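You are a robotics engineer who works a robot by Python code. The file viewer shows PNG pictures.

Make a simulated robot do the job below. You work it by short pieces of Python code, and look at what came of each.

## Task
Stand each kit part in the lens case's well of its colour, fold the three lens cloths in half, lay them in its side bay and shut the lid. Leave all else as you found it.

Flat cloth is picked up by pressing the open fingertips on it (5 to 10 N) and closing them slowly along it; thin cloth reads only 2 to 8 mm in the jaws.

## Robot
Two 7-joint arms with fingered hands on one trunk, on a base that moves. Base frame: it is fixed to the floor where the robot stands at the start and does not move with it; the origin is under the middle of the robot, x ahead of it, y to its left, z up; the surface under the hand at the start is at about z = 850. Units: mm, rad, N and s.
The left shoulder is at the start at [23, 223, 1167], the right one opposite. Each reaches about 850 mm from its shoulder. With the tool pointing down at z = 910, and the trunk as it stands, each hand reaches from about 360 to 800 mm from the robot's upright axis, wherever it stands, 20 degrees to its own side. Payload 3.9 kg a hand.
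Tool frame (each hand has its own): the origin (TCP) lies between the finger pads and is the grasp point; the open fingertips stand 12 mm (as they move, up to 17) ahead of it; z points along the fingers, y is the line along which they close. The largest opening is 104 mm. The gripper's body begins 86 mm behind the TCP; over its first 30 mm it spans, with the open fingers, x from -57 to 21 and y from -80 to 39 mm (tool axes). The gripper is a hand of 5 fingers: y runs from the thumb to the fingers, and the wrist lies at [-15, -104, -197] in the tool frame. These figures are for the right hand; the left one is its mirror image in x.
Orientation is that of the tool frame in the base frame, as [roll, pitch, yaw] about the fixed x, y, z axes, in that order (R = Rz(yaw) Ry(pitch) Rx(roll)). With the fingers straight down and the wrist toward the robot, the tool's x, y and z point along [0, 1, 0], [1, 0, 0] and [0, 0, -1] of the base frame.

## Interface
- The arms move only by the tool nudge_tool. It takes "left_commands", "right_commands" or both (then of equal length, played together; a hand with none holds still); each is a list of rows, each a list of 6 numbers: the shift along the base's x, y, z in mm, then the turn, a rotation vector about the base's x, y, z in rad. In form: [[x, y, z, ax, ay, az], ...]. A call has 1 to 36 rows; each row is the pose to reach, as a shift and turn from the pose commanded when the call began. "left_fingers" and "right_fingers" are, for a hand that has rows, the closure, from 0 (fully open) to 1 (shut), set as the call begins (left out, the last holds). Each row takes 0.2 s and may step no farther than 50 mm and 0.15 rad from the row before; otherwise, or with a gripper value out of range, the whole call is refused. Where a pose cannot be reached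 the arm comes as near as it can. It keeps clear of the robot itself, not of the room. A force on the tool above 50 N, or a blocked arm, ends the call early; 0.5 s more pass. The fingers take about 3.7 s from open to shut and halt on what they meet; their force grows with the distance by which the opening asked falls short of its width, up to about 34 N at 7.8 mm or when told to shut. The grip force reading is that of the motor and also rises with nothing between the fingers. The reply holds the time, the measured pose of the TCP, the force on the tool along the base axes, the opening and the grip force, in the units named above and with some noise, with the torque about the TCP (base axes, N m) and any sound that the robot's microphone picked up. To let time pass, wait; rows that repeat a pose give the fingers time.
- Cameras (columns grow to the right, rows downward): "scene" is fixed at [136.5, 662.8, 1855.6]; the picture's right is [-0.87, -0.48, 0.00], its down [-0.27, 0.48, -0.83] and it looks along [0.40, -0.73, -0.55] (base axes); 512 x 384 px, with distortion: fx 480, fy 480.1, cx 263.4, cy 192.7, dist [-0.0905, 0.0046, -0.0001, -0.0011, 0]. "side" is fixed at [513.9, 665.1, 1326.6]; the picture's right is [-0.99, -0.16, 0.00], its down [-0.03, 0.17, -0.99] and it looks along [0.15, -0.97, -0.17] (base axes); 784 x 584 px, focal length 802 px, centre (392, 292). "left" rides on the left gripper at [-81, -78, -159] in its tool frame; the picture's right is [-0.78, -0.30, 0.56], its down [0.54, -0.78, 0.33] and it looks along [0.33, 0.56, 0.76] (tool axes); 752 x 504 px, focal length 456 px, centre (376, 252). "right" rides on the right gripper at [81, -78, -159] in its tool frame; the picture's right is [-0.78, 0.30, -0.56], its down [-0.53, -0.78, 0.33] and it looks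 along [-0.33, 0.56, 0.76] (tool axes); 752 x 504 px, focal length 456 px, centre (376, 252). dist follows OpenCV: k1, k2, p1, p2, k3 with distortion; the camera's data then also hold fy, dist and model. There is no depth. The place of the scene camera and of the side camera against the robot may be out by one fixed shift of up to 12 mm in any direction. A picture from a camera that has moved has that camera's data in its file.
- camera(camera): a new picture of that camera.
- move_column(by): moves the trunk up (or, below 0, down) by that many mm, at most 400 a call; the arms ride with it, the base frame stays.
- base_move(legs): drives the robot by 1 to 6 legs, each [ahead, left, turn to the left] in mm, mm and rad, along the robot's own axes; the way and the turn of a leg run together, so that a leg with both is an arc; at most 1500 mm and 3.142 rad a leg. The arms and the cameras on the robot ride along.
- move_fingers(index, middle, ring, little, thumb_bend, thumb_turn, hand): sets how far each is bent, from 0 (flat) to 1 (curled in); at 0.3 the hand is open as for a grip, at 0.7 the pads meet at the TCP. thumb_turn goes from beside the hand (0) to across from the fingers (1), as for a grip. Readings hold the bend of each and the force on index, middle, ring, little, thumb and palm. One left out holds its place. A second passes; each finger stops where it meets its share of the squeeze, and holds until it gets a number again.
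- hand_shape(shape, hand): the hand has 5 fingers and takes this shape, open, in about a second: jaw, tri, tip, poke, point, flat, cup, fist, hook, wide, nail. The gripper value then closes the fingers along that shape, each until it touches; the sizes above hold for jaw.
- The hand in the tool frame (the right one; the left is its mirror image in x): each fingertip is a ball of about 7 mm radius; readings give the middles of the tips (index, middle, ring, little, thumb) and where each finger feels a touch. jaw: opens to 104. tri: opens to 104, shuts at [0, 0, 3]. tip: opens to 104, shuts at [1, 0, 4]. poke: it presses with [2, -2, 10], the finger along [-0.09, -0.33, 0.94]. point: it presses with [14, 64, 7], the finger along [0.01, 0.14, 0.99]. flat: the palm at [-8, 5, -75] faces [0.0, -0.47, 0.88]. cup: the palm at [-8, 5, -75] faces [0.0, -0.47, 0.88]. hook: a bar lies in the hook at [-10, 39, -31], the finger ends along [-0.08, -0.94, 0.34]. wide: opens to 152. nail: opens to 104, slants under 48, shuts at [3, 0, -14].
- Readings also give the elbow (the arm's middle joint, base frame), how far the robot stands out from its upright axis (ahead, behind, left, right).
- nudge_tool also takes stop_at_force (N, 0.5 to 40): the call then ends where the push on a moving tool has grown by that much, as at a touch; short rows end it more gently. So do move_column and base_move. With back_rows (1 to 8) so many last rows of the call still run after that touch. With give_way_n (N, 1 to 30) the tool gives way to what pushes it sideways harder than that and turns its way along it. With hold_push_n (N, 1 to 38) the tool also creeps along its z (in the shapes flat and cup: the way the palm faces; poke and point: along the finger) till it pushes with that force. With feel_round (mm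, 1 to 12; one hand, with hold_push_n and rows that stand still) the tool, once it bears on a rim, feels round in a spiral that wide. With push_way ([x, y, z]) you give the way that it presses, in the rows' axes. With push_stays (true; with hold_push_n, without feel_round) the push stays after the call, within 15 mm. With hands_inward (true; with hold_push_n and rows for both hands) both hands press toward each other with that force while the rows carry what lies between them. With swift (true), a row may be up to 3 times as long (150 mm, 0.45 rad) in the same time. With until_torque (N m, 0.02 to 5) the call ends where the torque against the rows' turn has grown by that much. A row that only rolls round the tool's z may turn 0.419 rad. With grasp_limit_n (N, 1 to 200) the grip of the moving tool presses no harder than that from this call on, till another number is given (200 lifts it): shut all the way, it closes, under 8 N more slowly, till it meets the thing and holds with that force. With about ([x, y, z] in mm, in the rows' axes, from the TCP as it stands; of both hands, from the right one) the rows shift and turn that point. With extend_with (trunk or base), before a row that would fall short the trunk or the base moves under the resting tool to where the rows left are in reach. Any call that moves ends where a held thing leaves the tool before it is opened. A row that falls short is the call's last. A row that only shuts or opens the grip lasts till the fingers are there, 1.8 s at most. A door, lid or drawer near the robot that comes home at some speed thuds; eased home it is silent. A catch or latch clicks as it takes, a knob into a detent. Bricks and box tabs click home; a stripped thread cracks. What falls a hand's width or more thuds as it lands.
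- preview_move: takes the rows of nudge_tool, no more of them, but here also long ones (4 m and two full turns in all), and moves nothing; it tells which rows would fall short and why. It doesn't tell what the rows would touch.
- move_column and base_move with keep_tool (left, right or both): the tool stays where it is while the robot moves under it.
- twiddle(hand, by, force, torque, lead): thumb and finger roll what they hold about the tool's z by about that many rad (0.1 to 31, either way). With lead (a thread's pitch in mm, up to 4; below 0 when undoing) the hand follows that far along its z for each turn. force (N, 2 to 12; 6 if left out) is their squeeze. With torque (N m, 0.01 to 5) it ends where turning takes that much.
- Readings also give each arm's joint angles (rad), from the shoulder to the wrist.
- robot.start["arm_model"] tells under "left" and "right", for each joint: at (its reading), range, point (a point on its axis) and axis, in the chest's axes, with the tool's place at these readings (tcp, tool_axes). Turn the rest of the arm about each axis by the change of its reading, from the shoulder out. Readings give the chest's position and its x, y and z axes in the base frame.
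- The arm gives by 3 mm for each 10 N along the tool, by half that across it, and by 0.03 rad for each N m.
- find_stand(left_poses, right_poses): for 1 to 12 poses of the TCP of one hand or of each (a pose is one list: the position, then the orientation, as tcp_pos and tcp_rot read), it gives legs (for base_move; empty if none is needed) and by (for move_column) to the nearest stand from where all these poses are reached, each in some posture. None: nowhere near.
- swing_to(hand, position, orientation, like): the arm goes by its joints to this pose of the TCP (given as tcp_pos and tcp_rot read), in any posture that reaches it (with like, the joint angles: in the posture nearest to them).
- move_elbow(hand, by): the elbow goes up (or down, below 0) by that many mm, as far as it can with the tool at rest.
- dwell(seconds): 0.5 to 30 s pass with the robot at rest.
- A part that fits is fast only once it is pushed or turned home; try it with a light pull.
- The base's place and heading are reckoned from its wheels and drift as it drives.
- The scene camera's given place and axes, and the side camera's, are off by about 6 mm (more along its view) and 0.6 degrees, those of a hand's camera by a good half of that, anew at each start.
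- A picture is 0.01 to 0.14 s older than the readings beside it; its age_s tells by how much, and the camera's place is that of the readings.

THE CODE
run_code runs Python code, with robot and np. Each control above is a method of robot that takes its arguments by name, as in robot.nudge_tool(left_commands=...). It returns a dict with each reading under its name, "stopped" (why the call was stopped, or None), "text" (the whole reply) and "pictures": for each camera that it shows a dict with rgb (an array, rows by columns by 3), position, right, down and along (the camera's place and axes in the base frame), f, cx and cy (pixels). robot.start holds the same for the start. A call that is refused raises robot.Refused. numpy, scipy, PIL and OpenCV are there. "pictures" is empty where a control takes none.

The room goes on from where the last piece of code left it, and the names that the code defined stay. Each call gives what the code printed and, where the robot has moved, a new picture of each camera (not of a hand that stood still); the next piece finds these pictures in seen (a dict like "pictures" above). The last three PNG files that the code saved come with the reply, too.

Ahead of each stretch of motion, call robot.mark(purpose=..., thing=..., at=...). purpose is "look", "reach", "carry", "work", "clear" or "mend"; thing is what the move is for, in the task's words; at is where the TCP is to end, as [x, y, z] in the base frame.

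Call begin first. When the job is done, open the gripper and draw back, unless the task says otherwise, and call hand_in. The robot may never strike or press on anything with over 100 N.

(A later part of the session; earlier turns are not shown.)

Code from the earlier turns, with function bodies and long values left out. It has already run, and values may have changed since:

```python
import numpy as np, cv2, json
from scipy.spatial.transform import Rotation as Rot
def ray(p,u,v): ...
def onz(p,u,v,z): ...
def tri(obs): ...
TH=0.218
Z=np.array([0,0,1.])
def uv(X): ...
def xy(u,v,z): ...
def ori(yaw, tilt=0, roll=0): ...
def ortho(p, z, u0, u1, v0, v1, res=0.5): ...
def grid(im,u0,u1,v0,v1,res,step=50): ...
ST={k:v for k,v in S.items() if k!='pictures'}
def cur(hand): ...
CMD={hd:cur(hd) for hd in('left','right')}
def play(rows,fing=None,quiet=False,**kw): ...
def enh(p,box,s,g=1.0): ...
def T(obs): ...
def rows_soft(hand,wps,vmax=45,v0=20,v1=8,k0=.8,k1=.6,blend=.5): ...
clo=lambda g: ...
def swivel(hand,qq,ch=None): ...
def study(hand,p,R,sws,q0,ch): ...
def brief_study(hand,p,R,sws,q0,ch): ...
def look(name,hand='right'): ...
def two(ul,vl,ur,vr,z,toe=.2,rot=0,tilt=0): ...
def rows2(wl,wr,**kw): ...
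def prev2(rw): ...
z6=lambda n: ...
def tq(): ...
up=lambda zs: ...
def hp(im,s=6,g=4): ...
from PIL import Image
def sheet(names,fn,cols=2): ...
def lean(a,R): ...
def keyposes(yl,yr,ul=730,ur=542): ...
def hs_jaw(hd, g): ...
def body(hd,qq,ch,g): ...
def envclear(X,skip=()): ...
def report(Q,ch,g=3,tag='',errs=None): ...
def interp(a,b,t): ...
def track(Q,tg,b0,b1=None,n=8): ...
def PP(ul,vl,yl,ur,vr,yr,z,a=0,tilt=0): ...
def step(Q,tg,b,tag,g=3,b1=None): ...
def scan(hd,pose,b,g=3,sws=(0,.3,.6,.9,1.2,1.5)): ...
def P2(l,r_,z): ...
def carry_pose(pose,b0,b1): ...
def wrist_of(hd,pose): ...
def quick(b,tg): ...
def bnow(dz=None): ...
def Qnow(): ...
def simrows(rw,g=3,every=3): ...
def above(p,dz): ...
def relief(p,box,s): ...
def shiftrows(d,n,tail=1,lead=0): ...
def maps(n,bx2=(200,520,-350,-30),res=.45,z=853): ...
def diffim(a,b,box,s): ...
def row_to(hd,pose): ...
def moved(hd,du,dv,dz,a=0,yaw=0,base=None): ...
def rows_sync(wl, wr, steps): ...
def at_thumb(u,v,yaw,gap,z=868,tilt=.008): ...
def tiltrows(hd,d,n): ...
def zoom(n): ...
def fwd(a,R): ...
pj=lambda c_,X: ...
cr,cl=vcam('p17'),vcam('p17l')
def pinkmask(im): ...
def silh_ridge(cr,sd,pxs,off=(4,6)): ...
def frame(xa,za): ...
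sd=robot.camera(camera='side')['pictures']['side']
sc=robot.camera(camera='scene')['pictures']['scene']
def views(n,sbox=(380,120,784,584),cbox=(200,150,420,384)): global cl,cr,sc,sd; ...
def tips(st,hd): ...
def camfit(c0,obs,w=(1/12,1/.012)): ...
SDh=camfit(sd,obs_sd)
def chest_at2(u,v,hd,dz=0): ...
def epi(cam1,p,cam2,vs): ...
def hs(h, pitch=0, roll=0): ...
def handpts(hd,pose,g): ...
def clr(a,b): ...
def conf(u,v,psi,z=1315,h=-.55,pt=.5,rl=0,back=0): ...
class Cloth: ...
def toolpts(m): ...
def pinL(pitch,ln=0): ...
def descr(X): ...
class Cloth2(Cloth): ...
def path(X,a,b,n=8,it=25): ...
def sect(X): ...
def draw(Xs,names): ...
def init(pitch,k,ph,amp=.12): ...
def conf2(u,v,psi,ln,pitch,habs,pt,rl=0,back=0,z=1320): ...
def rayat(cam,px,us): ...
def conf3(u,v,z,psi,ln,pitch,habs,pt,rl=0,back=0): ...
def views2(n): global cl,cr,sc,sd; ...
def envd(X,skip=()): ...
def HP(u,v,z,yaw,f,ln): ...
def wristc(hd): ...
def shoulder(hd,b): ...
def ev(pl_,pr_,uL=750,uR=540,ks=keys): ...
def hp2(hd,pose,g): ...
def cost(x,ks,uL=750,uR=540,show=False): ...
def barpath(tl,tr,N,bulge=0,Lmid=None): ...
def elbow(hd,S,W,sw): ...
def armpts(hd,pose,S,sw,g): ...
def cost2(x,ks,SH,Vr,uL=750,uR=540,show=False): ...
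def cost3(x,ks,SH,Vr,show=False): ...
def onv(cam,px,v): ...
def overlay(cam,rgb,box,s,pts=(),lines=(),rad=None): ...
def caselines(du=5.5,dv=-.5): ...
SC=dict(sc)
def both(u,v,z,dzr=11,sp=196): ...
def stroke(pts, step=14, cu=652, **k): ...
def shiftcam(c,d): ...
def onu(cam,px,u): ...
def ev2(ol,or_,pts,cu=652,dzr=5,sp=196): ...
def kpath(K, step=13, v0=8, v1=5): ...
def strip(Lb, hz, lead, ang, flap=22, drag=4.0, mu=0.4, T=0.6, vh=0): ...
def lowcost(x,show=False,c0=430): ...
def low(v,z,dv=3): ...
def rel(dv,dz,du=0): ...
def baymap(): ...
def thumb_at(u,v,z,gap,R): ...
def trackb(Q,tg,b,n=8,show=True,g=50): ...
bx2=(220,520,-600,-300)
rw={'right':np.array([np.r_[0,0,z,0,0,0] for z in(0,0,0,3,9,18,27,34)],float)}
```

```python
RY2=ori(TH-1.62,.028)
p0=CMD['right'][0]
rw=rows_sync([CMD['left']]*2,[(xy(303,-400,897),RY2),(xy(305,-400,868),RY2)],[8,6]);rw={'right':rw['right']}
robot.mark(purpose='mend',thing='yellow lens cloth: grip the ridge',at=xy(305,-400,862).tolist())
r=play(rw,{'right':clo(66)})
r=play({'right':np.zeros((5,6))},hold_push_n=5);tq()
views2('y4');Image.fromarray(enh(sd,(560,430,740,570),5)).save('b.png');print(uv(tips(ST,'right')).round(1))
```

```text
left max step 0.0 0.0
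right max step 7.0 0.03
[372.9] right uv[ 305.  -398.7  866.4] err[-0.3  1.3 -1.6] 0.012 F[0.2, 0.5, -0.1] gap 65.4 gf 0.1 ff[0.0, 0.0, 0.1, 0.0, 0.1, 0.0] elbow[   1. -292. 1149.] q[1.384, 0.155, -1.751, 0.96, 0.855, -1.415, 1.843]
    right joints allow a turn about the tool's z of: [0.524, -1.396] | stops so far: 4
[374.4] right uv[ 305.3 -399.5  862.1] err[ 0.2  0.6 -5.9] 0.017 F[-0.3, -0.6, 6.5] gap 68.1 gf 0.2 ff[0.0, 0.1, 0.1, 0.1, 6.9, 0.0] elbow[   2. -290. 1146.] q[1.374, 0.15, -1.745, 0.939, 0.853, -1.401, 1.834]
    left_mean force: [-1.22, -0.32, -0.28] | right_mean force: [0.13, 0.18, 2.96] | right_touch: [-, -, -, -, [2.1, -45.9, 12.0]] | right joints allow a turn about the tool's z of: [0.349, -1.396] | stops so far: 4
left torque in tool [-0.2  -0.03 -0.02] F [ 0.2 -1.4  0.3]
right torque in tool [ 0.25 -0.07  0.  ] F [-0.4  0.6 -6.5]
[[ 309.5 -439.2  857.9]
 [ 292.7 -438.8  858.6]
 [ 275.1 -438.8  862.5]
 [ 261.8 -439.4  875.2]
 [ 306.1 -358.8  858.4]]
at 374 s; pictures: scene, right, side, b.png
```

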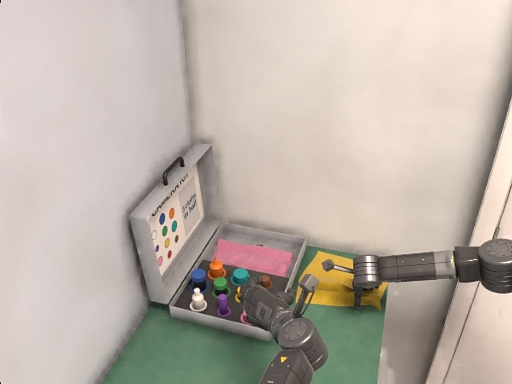

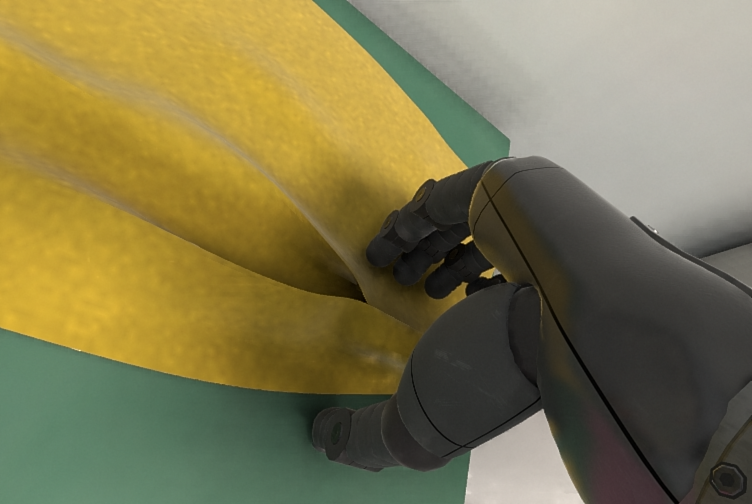

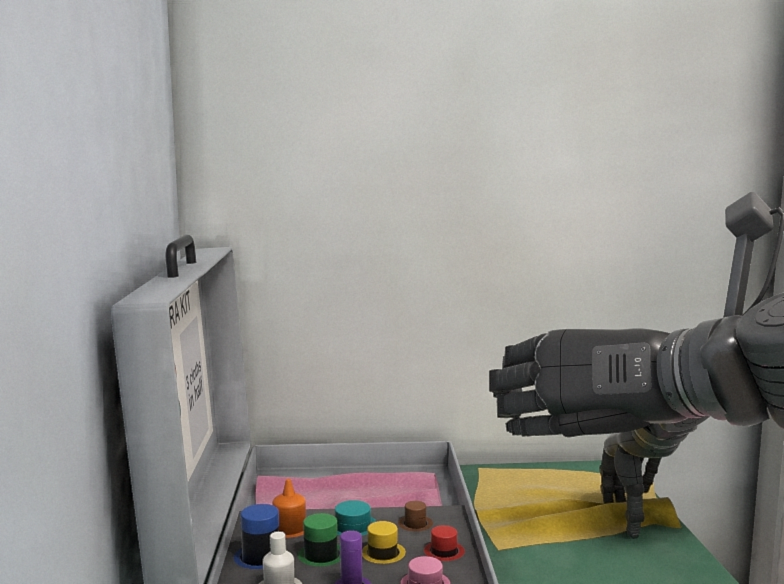

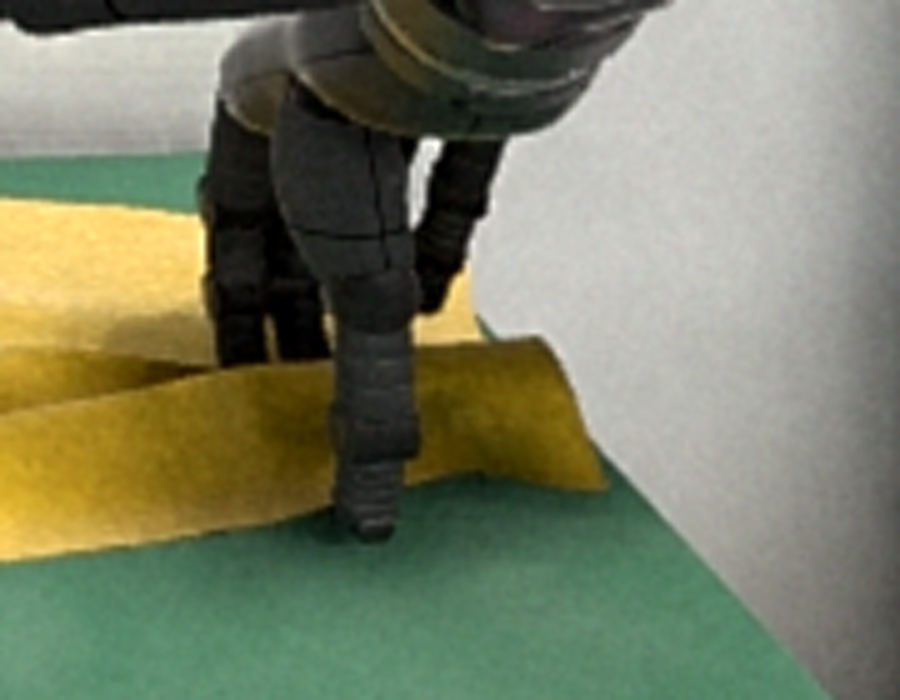

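```python
r=play({'right':np.zeros((15,6))},{'right':1.0},hold_push_n=3);tq()
views2('y5');Image.fromarray(enh(sd,(560,430,740,570),5)).save('b.png');print(uv(tips(ST,'right')).round(1))
```

```text
[380.6] right uv[ 305. -399.  863.] err[-0.4  0.4  0.9] 0.014 F[-0.8, 0.7, 3.0] gap 0.0 gf 34.6 ff[0.0, 0.0, 0.0, 0.1, 0.1, 0.1] elbow[   3. -290. 1146.] q[1.374, 0.147, -1.749, 0.941, 0.846, -1.412, 1.836]
    left_mean force: [-0.81, -0.17, -0.6] | right_mean force: [-0.47, 0.72, 3.0] | right joints allow a turn about the tool's z of: [0.524, -1.396] | stops so far: 4
left torque in tool [-0.14 -0.08  0.01] F [ 0.4 -0.9  0.3]
right torque in tool [-0.07 -0.07  0.04] F [-0.7 -0.8 -3. ]
[[ 311.6 -401.3  859.6]
 [ 292.9 -400.   858.9]
 [ 276.8 -397.4  862.8]
 [ 262.1 -398.9  874.1]
 [ 305.4 -388.2  859.7]]
at 381 s; pictures: scene, right, side, b.png
```

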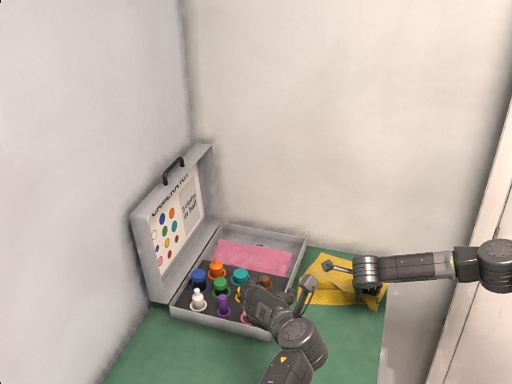

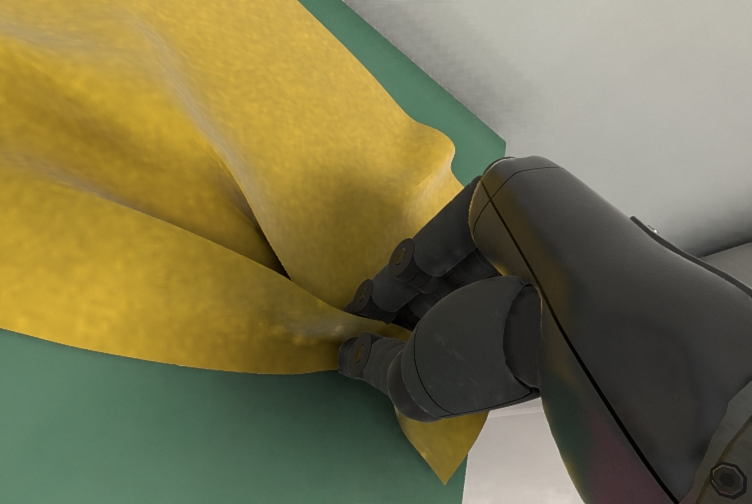

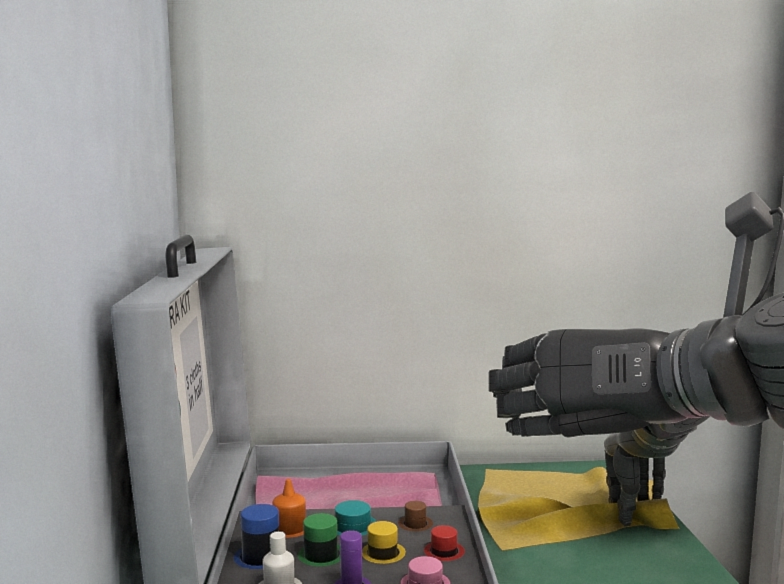

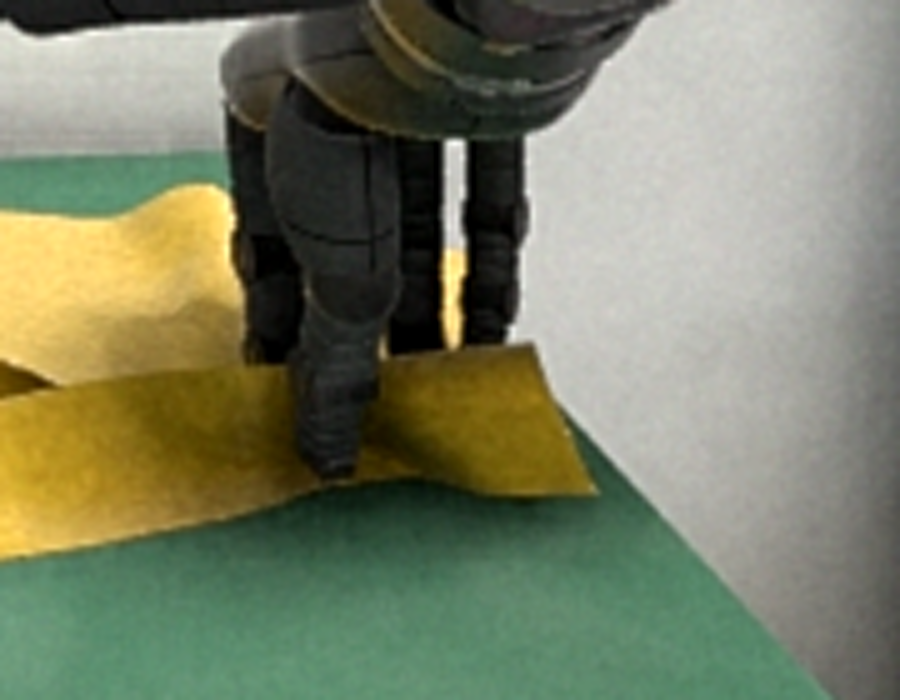

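```python
p0,R_=CMD['right']
wr=[(p0+xy(5,0,70),R_,30),(xy(370,-350,1120),ori(TH-1.1,.35)),(xy(450,-275,1360),ori(TH-.55,.9))]
rw={'right':rows_soft('right',wr,vmax=40,v0=8,k0=.35,k1=.35)};print(len(rw['right']));simrows(rw,3,5)
a=robot.preview_move(right_commands=rw['right'].tolist())
if 'every row' in a['text']:
    robot.mark(purpose='carry',thing='yellow lens cloth',at=wr[-1][0].tolist())
    r=play(rw);views2('y6')
```

```text
19
row4 self 181 (16,36)
      l [ 1.31  1.14 -1.31  2.13  0.37 -0.91  2.42] sw1.47 el [ 405.  384. 1179.] hand 218near#12 arm 281table#2 err 0
      r [ 1.48  0.18 -1.71  1.03  0.89 -1.51  1.8 ] sw1.66 el [   2. -298. 1180.] hand 161rwall#2 arm 127cab#4 err 0
row9 self 127 (17,36)
      l [ 1.31  1.14 -1.31  2.13  0.37 -0.91  2.42] sw1.47 el [ 405.  384. 1179.] hand 218near#12 arm 281table#2 err 0
      r [ 1.75  0.21 -1.71  1.34  0.78 -1.48  1.62] sw1.75 el [  -7. -303. 1270.] hand 207rwall#14 arm 122cab#4 err 0
row14 self 99 (36,36)
      l [ 1.31  1.14 -1.31  2.13  0.37 -0.91  2.42] sw1.47 el [ 405.  384. 1179.] hand 218near#12 arm 281table#2 err 0
      r [ 1.95  0.21 -1.65  1.44  0.61 -1.22  1.47] sw1.80 el [ -21. -293. 1334.] hand 258rwall#12 arm 132cab#4 err 0
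row19 self 118 (36,36)
      l [ 1.31  1.14 -1.31  2.13  0.37 -0.91  2.42] sw1.47 el [ 405.  384. 1179.] hand 218near#12 arm 281table#2 err 0
      r [ 2.02  0.2  -1.61  1.37  0.52 -1.    1.4 ] sw1.80 el [ -23. -284. 1355.] hand 281rwall#12 arm 141cab#4 err 0
every row is in reach
right fingertips at the last pose, as now bent (base frame): [[505.0, -167.0, 1358.0], [499.0, -184.0, 1357.0], [490.0, -198.0, 1359.0], [478.0, -209.0, 1368.0], [495.0, -170.0, 1348.0]]
[384.7] right uv[ 450.6 -274.5 1359. ] err[ 0.5  0.7 -1. ] 0.006 F[-0.5, -1.4, 0.1] gap 0.0 gf 34.1 ff[0.0, 0.0, 0.1, 0.0, 0.0, 0.0] elbow[ -25. -285. 1352.] q[2.014, 0.197, -1.597, 1.374, 0.524, -1.002, 1.395]
    right joints allow a turn about the tool's z of: [1.396, -0.698] | stops so far: 4
at 387 s; pictures: scene, right, side
```

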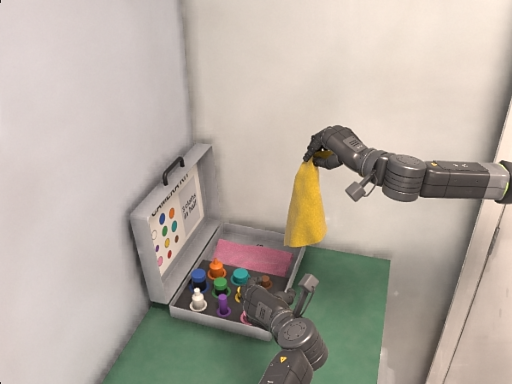

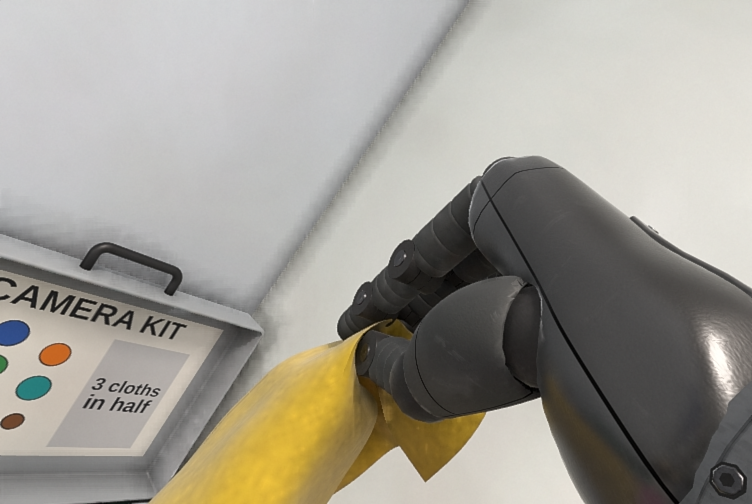

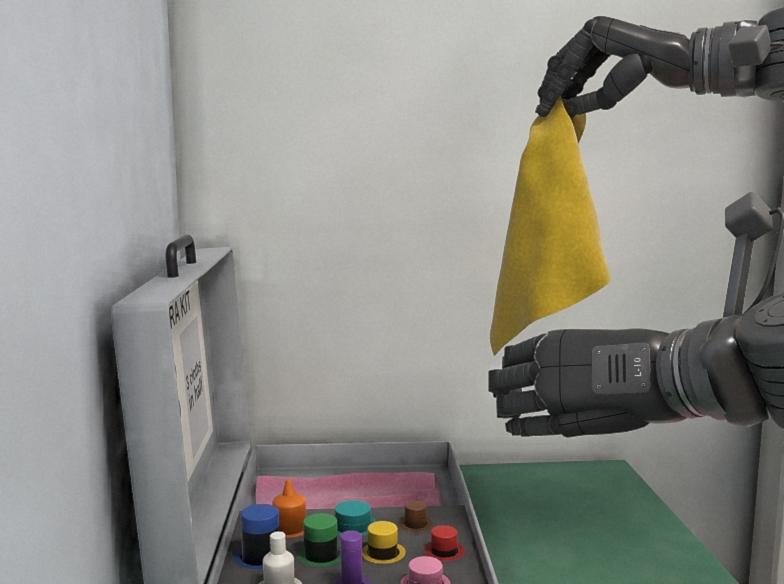

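```python
Image.fromarray(cl['rgb']).save('a.png');Image.fromarray(enh(sd,(460,80,640,380),3)).save('b.png');Image.fromarray(enh(sc,(265,135,355,265),7)).save('c.png')
SCh=dict(sc);SCh['cx']=sc['cx']+6.5;SCh['cy']=sc['cy']+2.1
print(pj(SCh,tips(ST,'right')).round(),pj(SCh,tips(ST,'left')).round())
```

```text
[[308. 157.]
 [313. 154.]
 [319. 152.]
 [327. 147.]
 [313. 159.]] [[260. 277.]
 [259. 284.]
 [257. 291.]
 [252. 298.]
 [291. 288.]]
at 387 s; pictures: a.png, b.png, c.png
```

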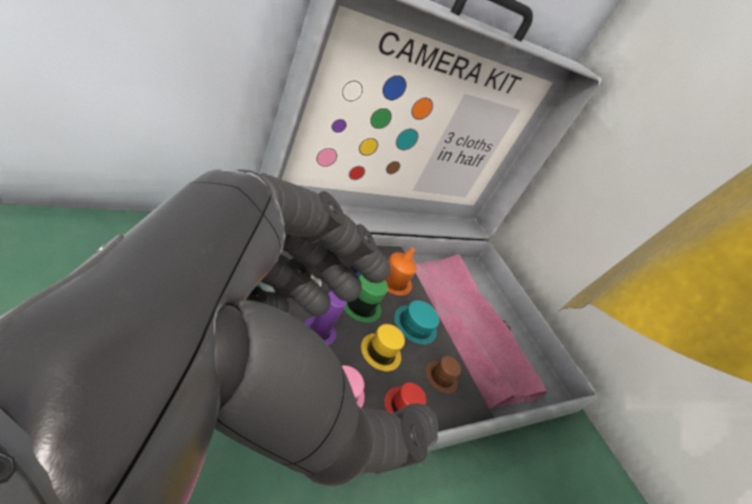

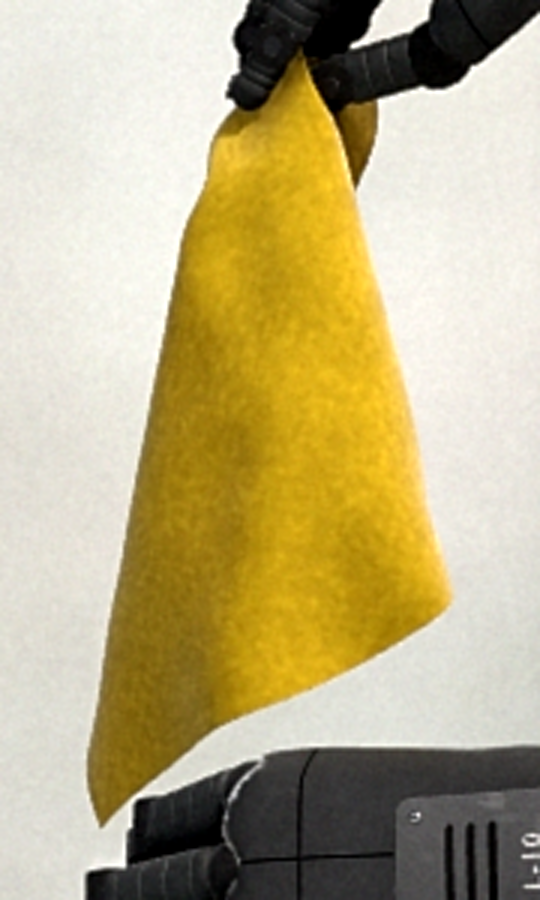

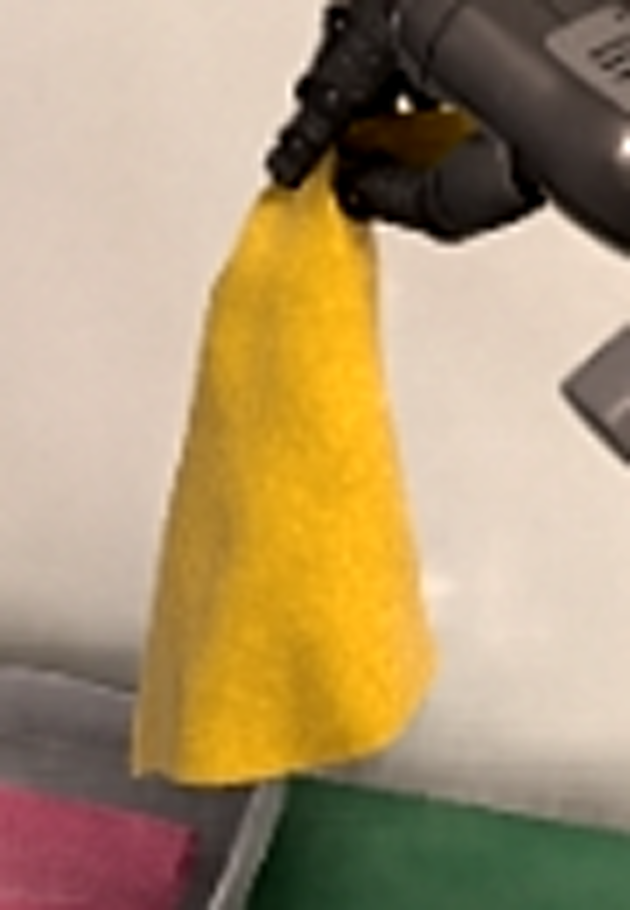

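```python
Image.fromarray(enh(cl,(530,150,752,400),4)).save('a.png')
print('corner',T([(SDh,493.7,356),(cl,558,310),(SCh,284.3,246)]))
def match(cA,pA,cB,curve):
    # intersect the ray of pA with a polyline seen in camera B
    o,d=ray(cA,*pA);best=None
    for t in np.arange(100,1300,.5):
        X=o+d*t;q=pj(cB,X)[0];C=np.array(curve,float);a,b=C[:-1],C[1:];s=np.clip(((q-a)*(b-a)).sum(1)/((b-a)**2).sum(1),0,1);e=np.linalg.norm(a+(b-a)*s[:,None]-q,axis=1).min()
        if best is None or e<best[0]: best=(e,X)
    return uv(best[1]).round(1),round(best[0],1)
sideedge=[(493.7,356),(510,340),(532,323),(570,306),(610,282)]
for p in((575,308),(590,305),(620,322),(680,354),(750,381)): print(p,match(cl,p,SDh,sideedge),match(cl,p,SCh,[(284.3,246),(288,245.3),(291,247.5),(300,247),(318,243),(327,233)]))
```

```text
corner (array([ 501. , -266.3, 1105.6]), [0.4, 1.8, 1.7])
(575, 308) (array([ 487.8, -251.6, 1126. ]), np.float64(0.0)) (array([ 477.7, -223.1, 1141.6]), np.float64(0.0))
(590, 305) (array([ 443.5, -133.8, 1195.2]), np.float64(0.0)) (array([ 464.9, -197.3, 1162.7]), np.float64(0.0))
(620, 322) (array([ 455.7, -215. , 1160. ]), np.float64(0.0)) (array([ 449.8, -193.1, 1170.6]), np.float64(0.0))
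(680, 354) (array([ 451.8, -356.8, 1110.6]), np.float64(0.0)) (array([ 427.4, -195.3, 1180. ]), np.float64(0.0))
(750, 381) (array([ 409.1, -208.8, 1187.4]), np.float64(0.0)) (array([ 408. , -189.1, 1194.7]), np.float64(0.0))
at 387 s; pictures: a.png
```

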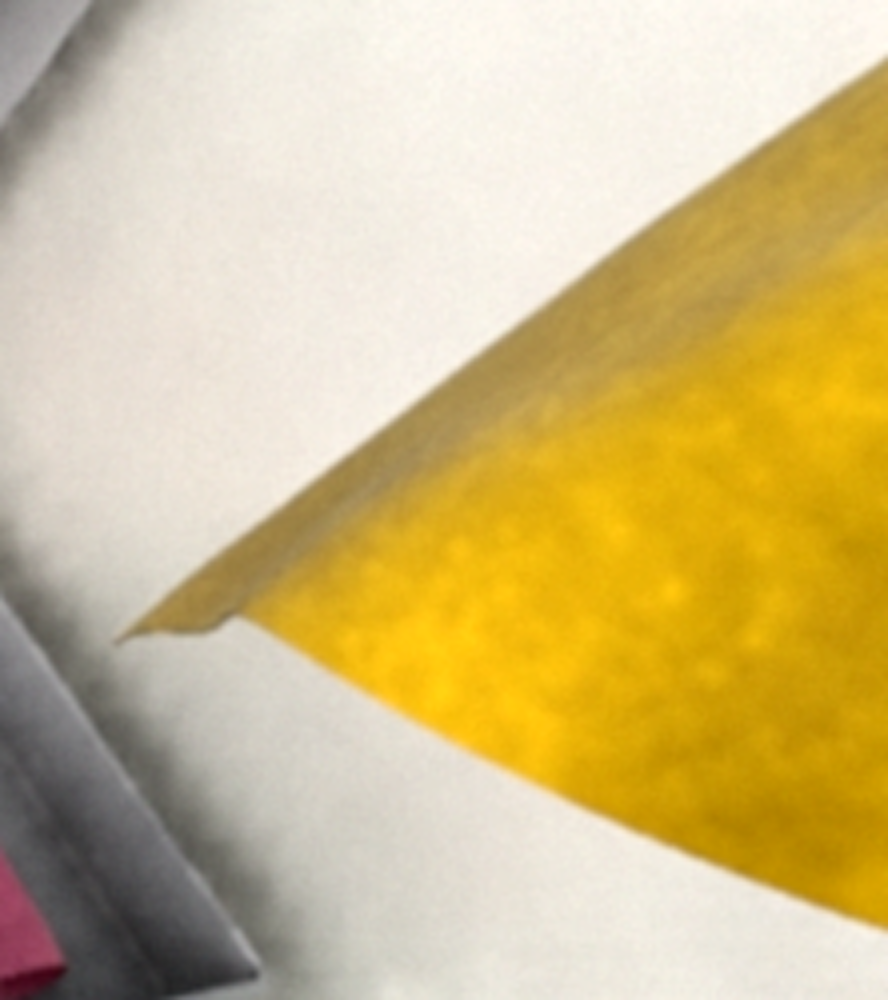

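```python
def unit(a): a=np.array(a,float);return a/np.linalg.norm(a)
def left_corner_pose(Cn,eN,gen,ins=21,rot=.1):
    g=unit(gen);eN=unit(eN);w=unit(g*(eN@g)-eN)   # in the cloth, across the generator, away from the near edge
    a=np.arccos(eN@g);dg=g*np.cos(np.pi/4-a)+w*np.sin(np.pi/4-a);w=unit(dg*(eN@dg)-eN)
    z=w*np.cos(rot)+dg*np.sin(rot);x=-(dg*np.cos(rot)-w*np.sin(rot));R=np.c_[x,np.cross(z,x),z]
    return Cn+dg*ins-z*3,R
Cn=xy(501,-266.3,1105.6)
PG=left_corner_pose(Cn,xy(-.45,.64,.62),cur('right')[0]-Cn);print(uv(PG[0]).round(),[uv(PG[1][:,i]).round(2) for i in range(3)])
rw={'left':rows_soft('left',[(PG[0]-PG[1][:,2]*70-Z*5,PG[1],30),PG],vmax=30,v0=12,v1=5,k1=.3)};print(len(rw['left']));simrows(rw,44,3)
```

```text
[ 495. -263. 1126.] [array([ 0.25, -0.1 , -0.96]), array([0.88, 0.44, 0.19]), array([ 0.4 , -0.89,  0.2 ])]
15
row3 self 129 (36,36)
      l [ 1.14  1.   -1.28  2.11 -0.06 -1.05  2.71] sw1.42 el [ 408.  348. 1138.] hand 200left#12 arm 235table#2 err 0
      r [ 2.01  0.2  -1.6   1.37  0.52 -1.    1.4 ] sw1.79 el [ -22. -284. 1353.] hand 278rwall#12 arm 141cab#4 err 0
row6 self 156 (36,36)
      l [ 1.01  0.79 -1.28  1.99 -0.47 -1.22  2.93] sw1.32 el [ 400.  294. 1089.] hand 180near#12 arm 172table#4 err 0
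      r [ 2.01  0.2  -1.6   1.37  0.52 -1.    1.4 ] sw1.79 el [ -22. -284. 1353.] hand 278rwall#12 arm 141cab#4 err 0
row9 self 190 (36,35)
      l [ 0.78  0.5  -1.06  1.76 -0.88 -1.23  3.  ] sw1.00 el [ 348.  236. 1009.] hand 159near#21 arm 83table#4 err 0
      r [ 2.01  0.2  -1.6   1.37  0.52 -1.    1.4 ] sw1.79 el [ -22. -284. 1353.] hand 278rwall#12 arm 141cab#4 err 0
row12 self 176 (36,35)
      l [ 0.78  0.32 -0.93  1.54 -0.99 -1.11  3.  ] sw0.83 el [323. 184. 997.] hand 152near#22 arm 71table#4 err 0
      r [ 2.01  0.2  -1.6   1.37  0.52 -1.    1.4 ] sw1.79 el [ -22. -284. 1353.] hand 278rwall#12 arm 141cab#4 err 0
row15 self 170 (36,35)
      l [ 0.81  0.26 -0.9   1.45 -1.01 -1.06  3.  ] sw0.78 el [ 317.  164. 1000.] hand 153near#23 arm 74table#4 err 0
      r [ 2.01  0.2  -1.6   1.37  0.52 -1.    1.4 ] sw1.79 el [ -22. -284. 1353.] hand 278rwall#12 arm 141cab#4 err 0
every row is in reach
left fingertips at the last pose, as now bent (base frame): [[568.0, -133.0, 1138.0], [573.0, -133.0, 1121.0], [576.0, -131.0, 1105.0], [574.0, -120.0, 1089.0], [515.0, -176.0, 1118.0]]
at 388 s; pictures: scene, side
```

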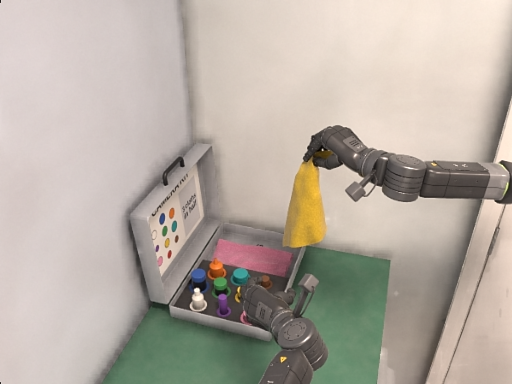

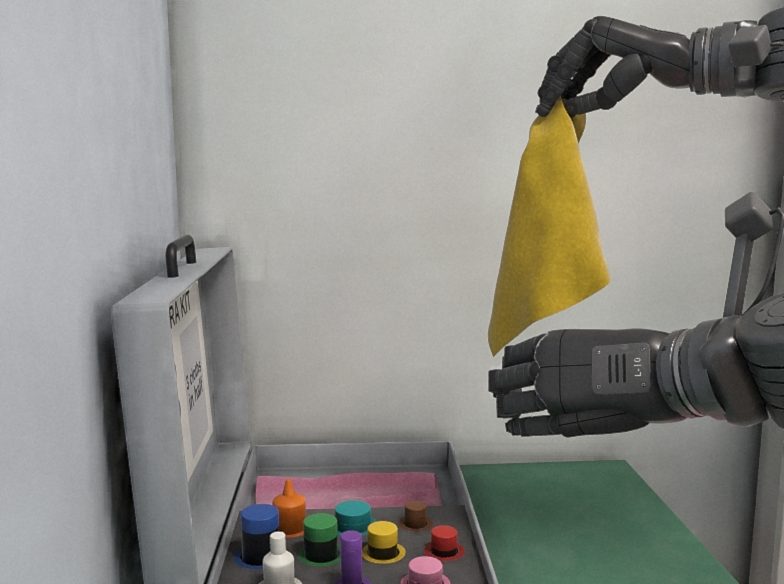

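```python
PG=left_corner_pose(Cn,xy(-.45,.64,.62),cur('right')[0]-Cn,rot=0.)
PG=(PG[0],Rot.from_euler('z',-.12).as_matrix()@PG[1])
rw={'left':rows_soft('left',[(PG[0]-PG[1][:,2]*70-Z*5,PG[1],30),PG],vmax=30,v0=12,v1=5,k1=.3)};print(len(rw['left']));simrows(rw,44,6)
robot.mark(purpose='reach',thing='first corner of the yellow lens cloth',at=PG[0].tolist())
r=play(rw,{'left':clo(42)});views2('y7')
Image.fromarray(overlay(cl,cl['rgb'],(270,200,520,430),4,[cur('left')[0]+cur('left')[1][:,2]*3])).save('a.png');Image.fromarray(enh(sd,(440,280,600,420),5)).save('b.png')
```

```text
13
row1 self 118 (36,36)
      l [ 1.26  1.1  -1.3   2.13  0.25 -0.94  2.5 ] sw1.46 el [ 407.  375. 1169.] hand 215left#8 arm 269table#2 err 0
      r [ 2.01  0.2  -1.6   1.37  0.52 -1.    1.4 ] sw1.79 el [ -22. -284. 1353.] hand 278rwall#12 arm 141cab#4 err 0
row7 self 168 (36,36)
      l [ 0.94  0.67 -1.22  1.87 -0.63 -1.2   3.  ] sw1.22 el [ 386.  264. 1061.] hand 174near#12 arm 138table#4 err 0
      r [ 2.01  0.2  -1.6   1.37  0.52 -1.    1.4 ] sw1.79 el [ -22. -284. 1353.] hand 278rwall#12 arm 141cab#4 err 0
row13 self 160 (36,35)
      l [ 0.96  0.42 -1.11  1.54 -0.73 -1.08  3.  ] sw1.06 el [ 362.  189. 1044.] hand 162near#23 arm 118table#4 err 0
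      r [ 2.01  0.2  -1.6   1.37  0.52 -1.    1.4 ] sw1.79 el [ -22. -284. 1353.] hand 278rwall#12 arm 141cab#4 err 0
every row is in reach
left fingertips at the last pose, as now bent (base frame): [[571.0, -137.0, 1138.0], [574.0, -136.0, 1121.0], [577.0, -133.0, 1104.0], [575.0, -121.0, 1090.0], [512.0, -172.0, 1118.0]]
[390.7] left uv[ 495.  -265.5 1124.5] err[ 0.2 -2.1 -1.3] 0.009 F[-1.3, -0.6, -0.5] gap 43.2 gf 0.0 ff[0.0, 0.1, 0.0, 0.0, 0.0, 0.0] elbow[305. 176. 986.] q[0.73, 0.262, -0.735, 1.545, -0.86, -0.871, 2.761]
    left joints allow a turn about the tool's z of: [5.76, -2.793] | stops so far: 4
at 391 s; pictures: scene, left, side, a.png, b.png
```

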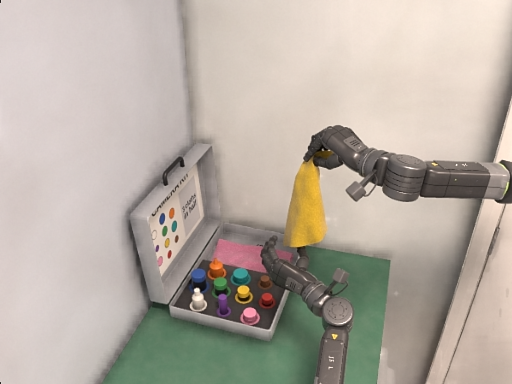

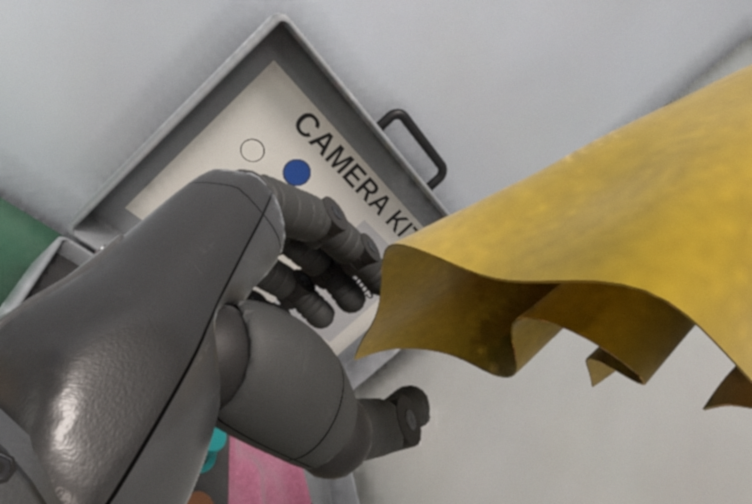

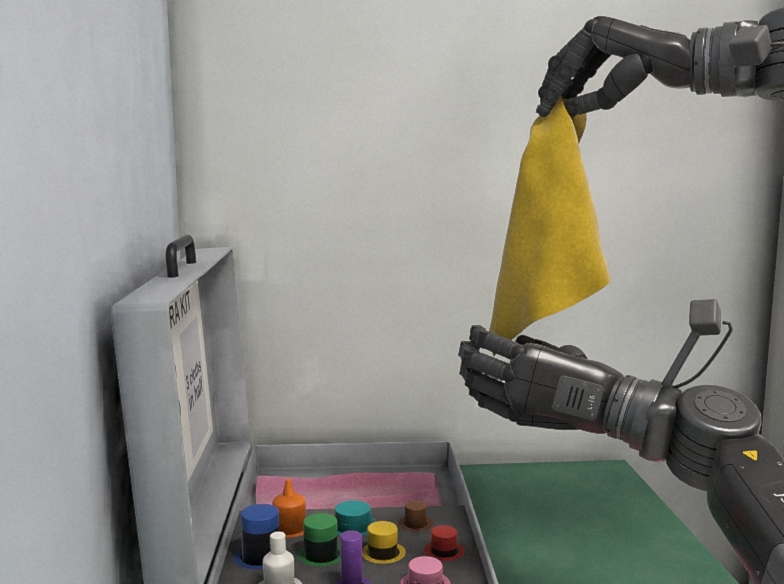

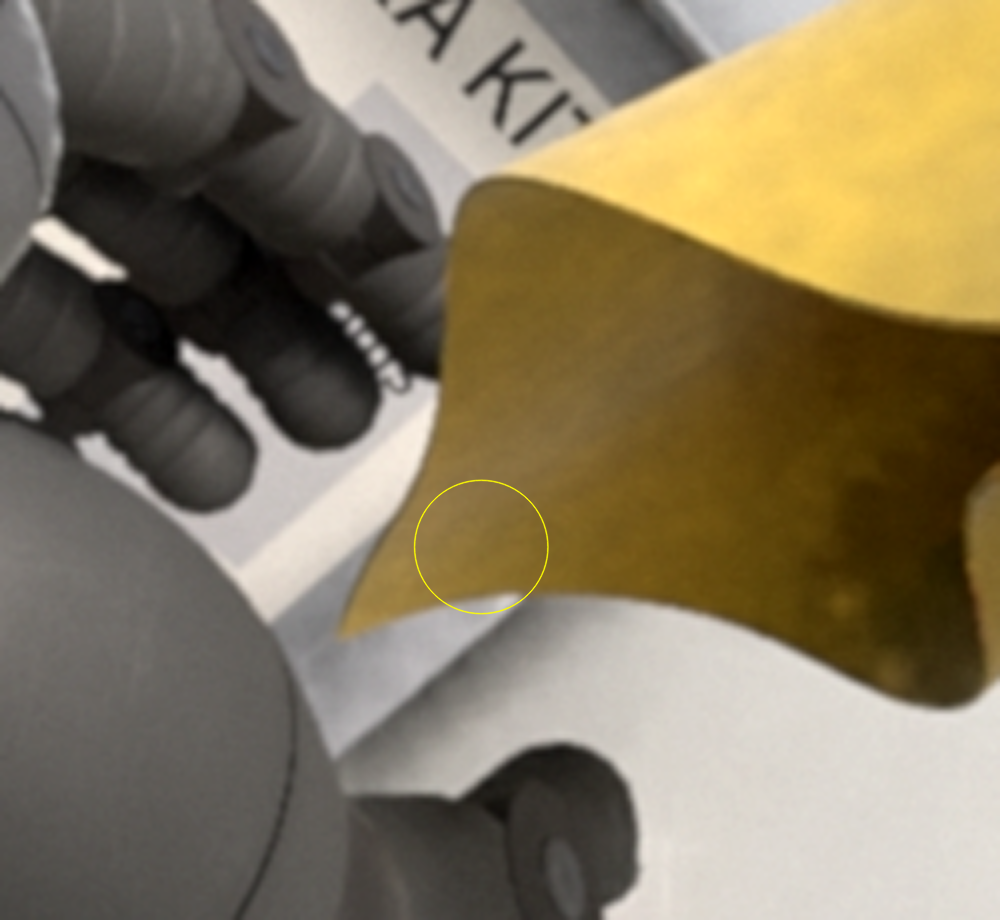

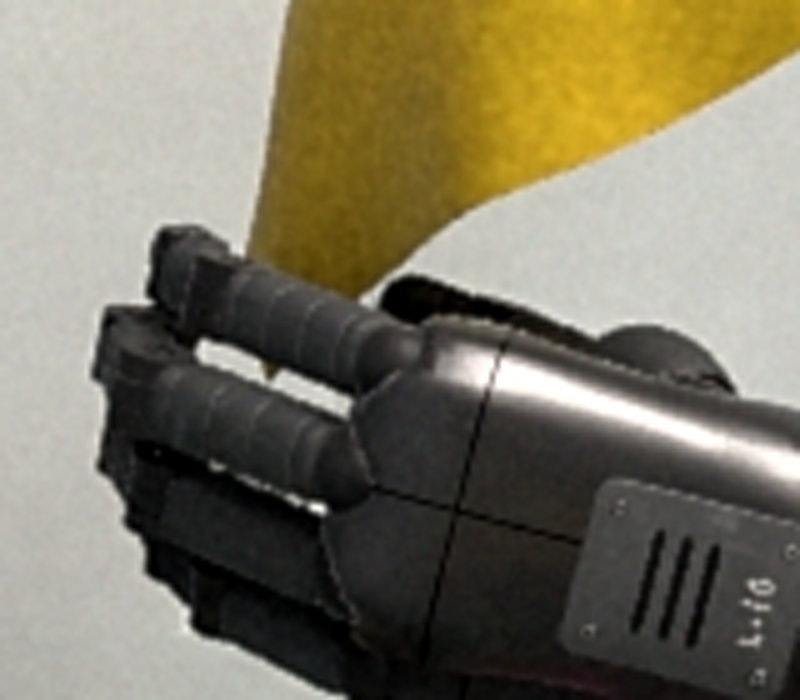

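```python
p,R=cur('left');X,e=tri([(cl,355.3,359.7),(SDh,494,356)]);print(uv(X).round(1),e,'tool',(R.T@(X-p)).round(1))
def inplane(cam,px,p,R,y0=0):
    o,d=ray(cam,*px);t=(y0-(o-p)@R[:,1])/(d@R[:,1]);return (R.T@(o+d*t-p)).round(1)
y0=(R.T@(X-p))[1]
print([inplane(cl,q,p,R,y0).tolist() for q in((366,333),(378,310),(382,270),(380,351),(405,348),(440,352))])
```

```text
[ 500.3 -270.7 1104.6] [0.2, 0.2] tool [20.7 -0.3  4.6]
[[2.3, -0.3, -11.5], [-11.3, -0.3, -22.0], [-27.8, -0.3, -42.8], [10.3, -0.3, 9.9], [3.6, -0.3, 20.9], [-1.5, -0.3, 46.8]]
at 391 s; pictures: none, as the robot has not moved
```

```python
d=(cur('left')[0]-CMD['left'][0])*0+CMD['left'][1]@np.array([-1.5,0,2.])
rw={'left':np.array([np.r_[d*min(1,k/3),0,0,0] for k in range(1,11)])}
r=play(rw,{'left':1.0});views2('y8')
Image.fromarray(enh(cl,(270,200,520,430),4)).save('a.png');print(ST['left_fingertips'])
```

```text
[394.7] left uv[ 495.8 -266.5 1126.6] err[ 0.5 -1.2 -0.9] 0.009 F[-1.3, -0.3, -0.4] gap 0.0 gf 34.0 ff[0.0, 0.0, 0.0, 0.1, 0.1, 0.0] elbow[295. 171. 979.] q[0.705, 0.225, -0.672, 1.545, -0.873, -0.833, 2.709]
    left_mean force: [-1.23, -0.3, -0.32] | right_mean force: [-0.67, -1.44, 0.29] | left joints allow a turn about the tool's z of: [5.76, -2.793] | stops so far: 4
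[[-5.7, 4.0, 5.0], [10.9, -0.4, 4.0], [27.8, 0.4, 1.2], [42.7, 1.7, -12.4], [-0.6, -6.5, 3.0]]
at 396 s; pictures: scene, left, side, a.png
```

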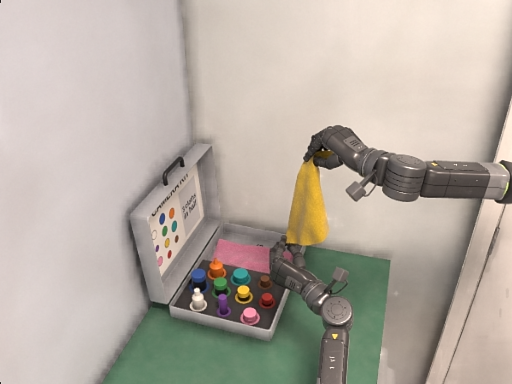

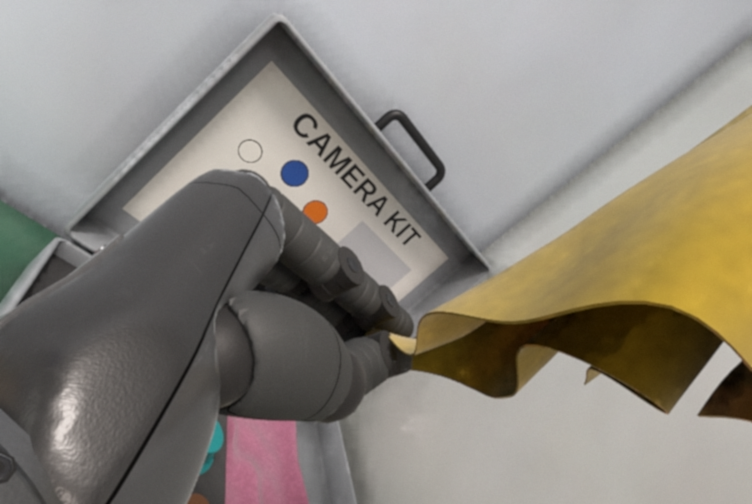

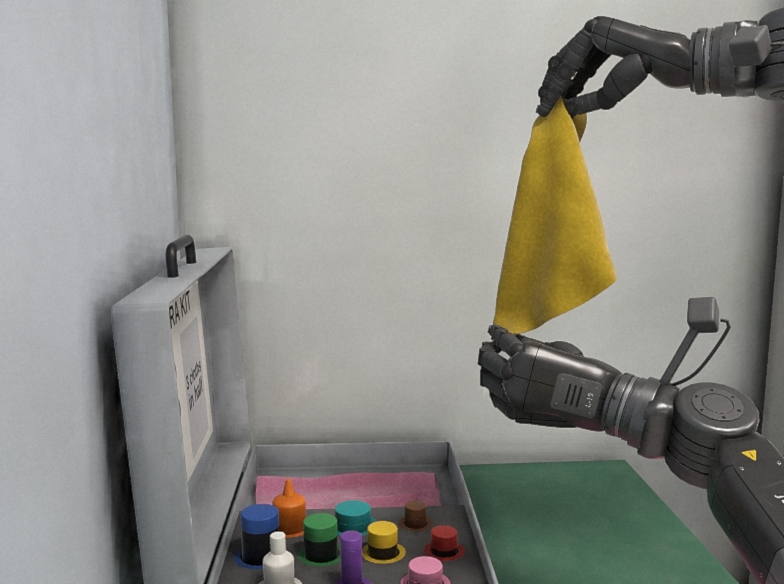

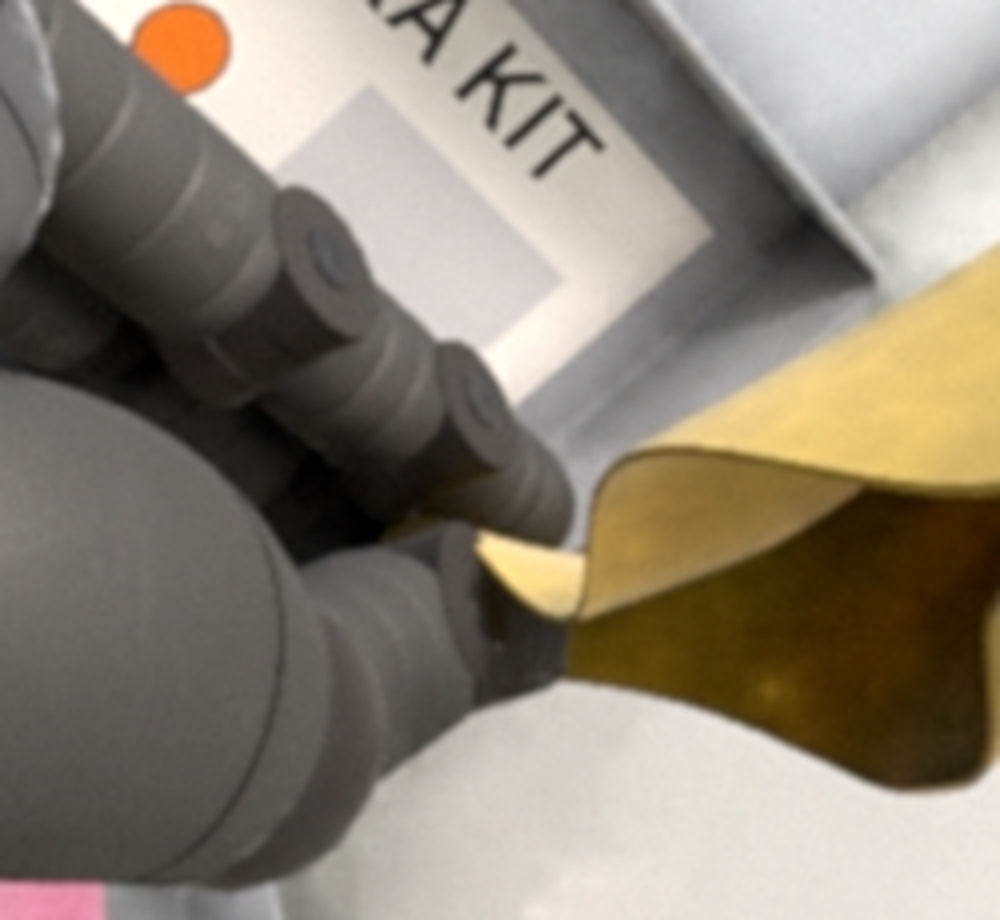

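```python
PL1=(xy(525,-200,1240),fwd(.35,ori(TH-1.4,.12)));PR1=(xy(340,-275,1255),ori(TH-.6,.65))
pl,Rl=CMD['left'];mid=interp((pl,Rl),PL1,.5)
rw=rows_sync([(mid[0]+xy(18,0,0),mid[1]),PL1],[(xy(385,-290,1315),ori(TH-.57,.78)),PR1],[10,10]);simrows(rw,3,3)
print([round(np.linalg.norm(CMD['left'][0]+a[:3]-CMD['right'][0]-b[:3])) for a,b in zip(rw['left'],rw['right'])])
```

```text
left max step 10.0 0.147
right max step 11.0 0.018
row2 self 153 (36,36)
      l [ 0.73  0.27 -0.69  1.57 -0.81 -0.81  2.63] sw0.64 el [309. 181. 985.] hand 171near#23 arm 59table#4 err 0
      r [ 2.02  0.21 -1.6   1.39  0.53 -1.01  1.39] sw1.79 el [ -26. -289. 1352.] hand 279rwall#12 arm 136cab#4 err 0
row5 self 124 (36,36)
      l [ 0.88  0.5  -0.82  1.64 -0.45 -0.74  2.31] sw0.91 el [ 366.  222. 1036.] hand 202purple#12 arm 110table#4 err 0
      r [ 2.02  0.28 -1.6   1.48  0.56 -1.04  1.39] sw1.78 el [ -43. -301. 1350.] hand 272rwall#12 arm 124cab#4 err 0
row8 self 100 (36,36)
      l [ 1.22  0.73 -1.12  1.64  0.07 -0.61  1.89] sw1.24 el [ 414.  260. 1132.] hand 226purple#12 arm 208table#4 err 0
      r [ 2.02  0.35 -1.6   1.59  0.6  -1.08  1.39] sw1.77 el [ -63. -315. 1348.] hand 266rwall#12 arm 110cab#4 err 0
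row11 self 85 (36,36)
      l [ 1.6   0.8  -1.47  1.58  0.61 -0.52  1.38] sw1.49 el [ 425.  272. 1222.] hand 223lidtop#14 arm 298table#4 err 0
      r [ 2.01  0.4  -1.61  1.67  0.62 -1.12  1.4 ] sw1.77 el [ -76. -322. 1345.] hand 267rwall#12 arm 103cab#4 err 0
row14 self 72 (36,36)
      l [ 1.87  0.75 -1.65  1.46  1.25 -0.62  0.61] sw1.62 el [ 418.  259. 1286.] hand 232lidtop#12 arm 326table#7 err 0
      r [ 2.01  0.43 -1.62  1.75  0.65 -1.18  1.42] sw1.77 el [ -84. -328. 1341.] hand 273rwall#12 arm 97cab#4 err 0
row17 self 67 (36,36)
      l [ 1.97  0.64 -1.65  1.31  1.49 -0.88  0.12] sw1.63 el [ 406.  230. 1318.] hand 241lidtop#12 arm 328table#8 err 0
      r [ 2.    0.45 -1.63  1.81  0.67 -1.22  1.44] sw1.78 el [ -90. -332. 1337.] hand 278rwall#12 arm 93cab#4 err 0
row20 self 68 (36,36)
      l [ 2.01  0.58 -1.66  1.25  1.54 -0.99 -0.04] sw1.65 el [ 399.  215. 1331.] hand 248lidtop#12 arm 328table#8 err 0
      r [ 1.99  0.46 -1.63  1.84  0.68 -1.24  1.45] sw1.78 el [ -92. -334. 1335.] hand 281rwall#12 arm 91cab#4 err 0
every row is in reach
left fingertips at the last pose, as now bent (base frame): [[554.0, -89.0, 1233.0], [567.0, -79.0, 1239.0], [581.0, -72.0, 1248.0], [589.0, -69.0, 1265.0], [555.0, -77.0, 1235.0]]
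right fingertips at the last pose, as now bent (base frame): [[395.0, -190.0, 1251.0], [391.0, -207.0, 1250.0], [381.0, -221.0, 1254.0], [370.0, -233.0, 1264.0], [385.0, -195.0, 1247.0]]
[236, 232, 227, 221, 216, 212, 208, 206, 204, 203, 200, 198, 196, 194, 194, 195, 197, 198, 200, 200]
at 396 s; pictures: scene, side
```

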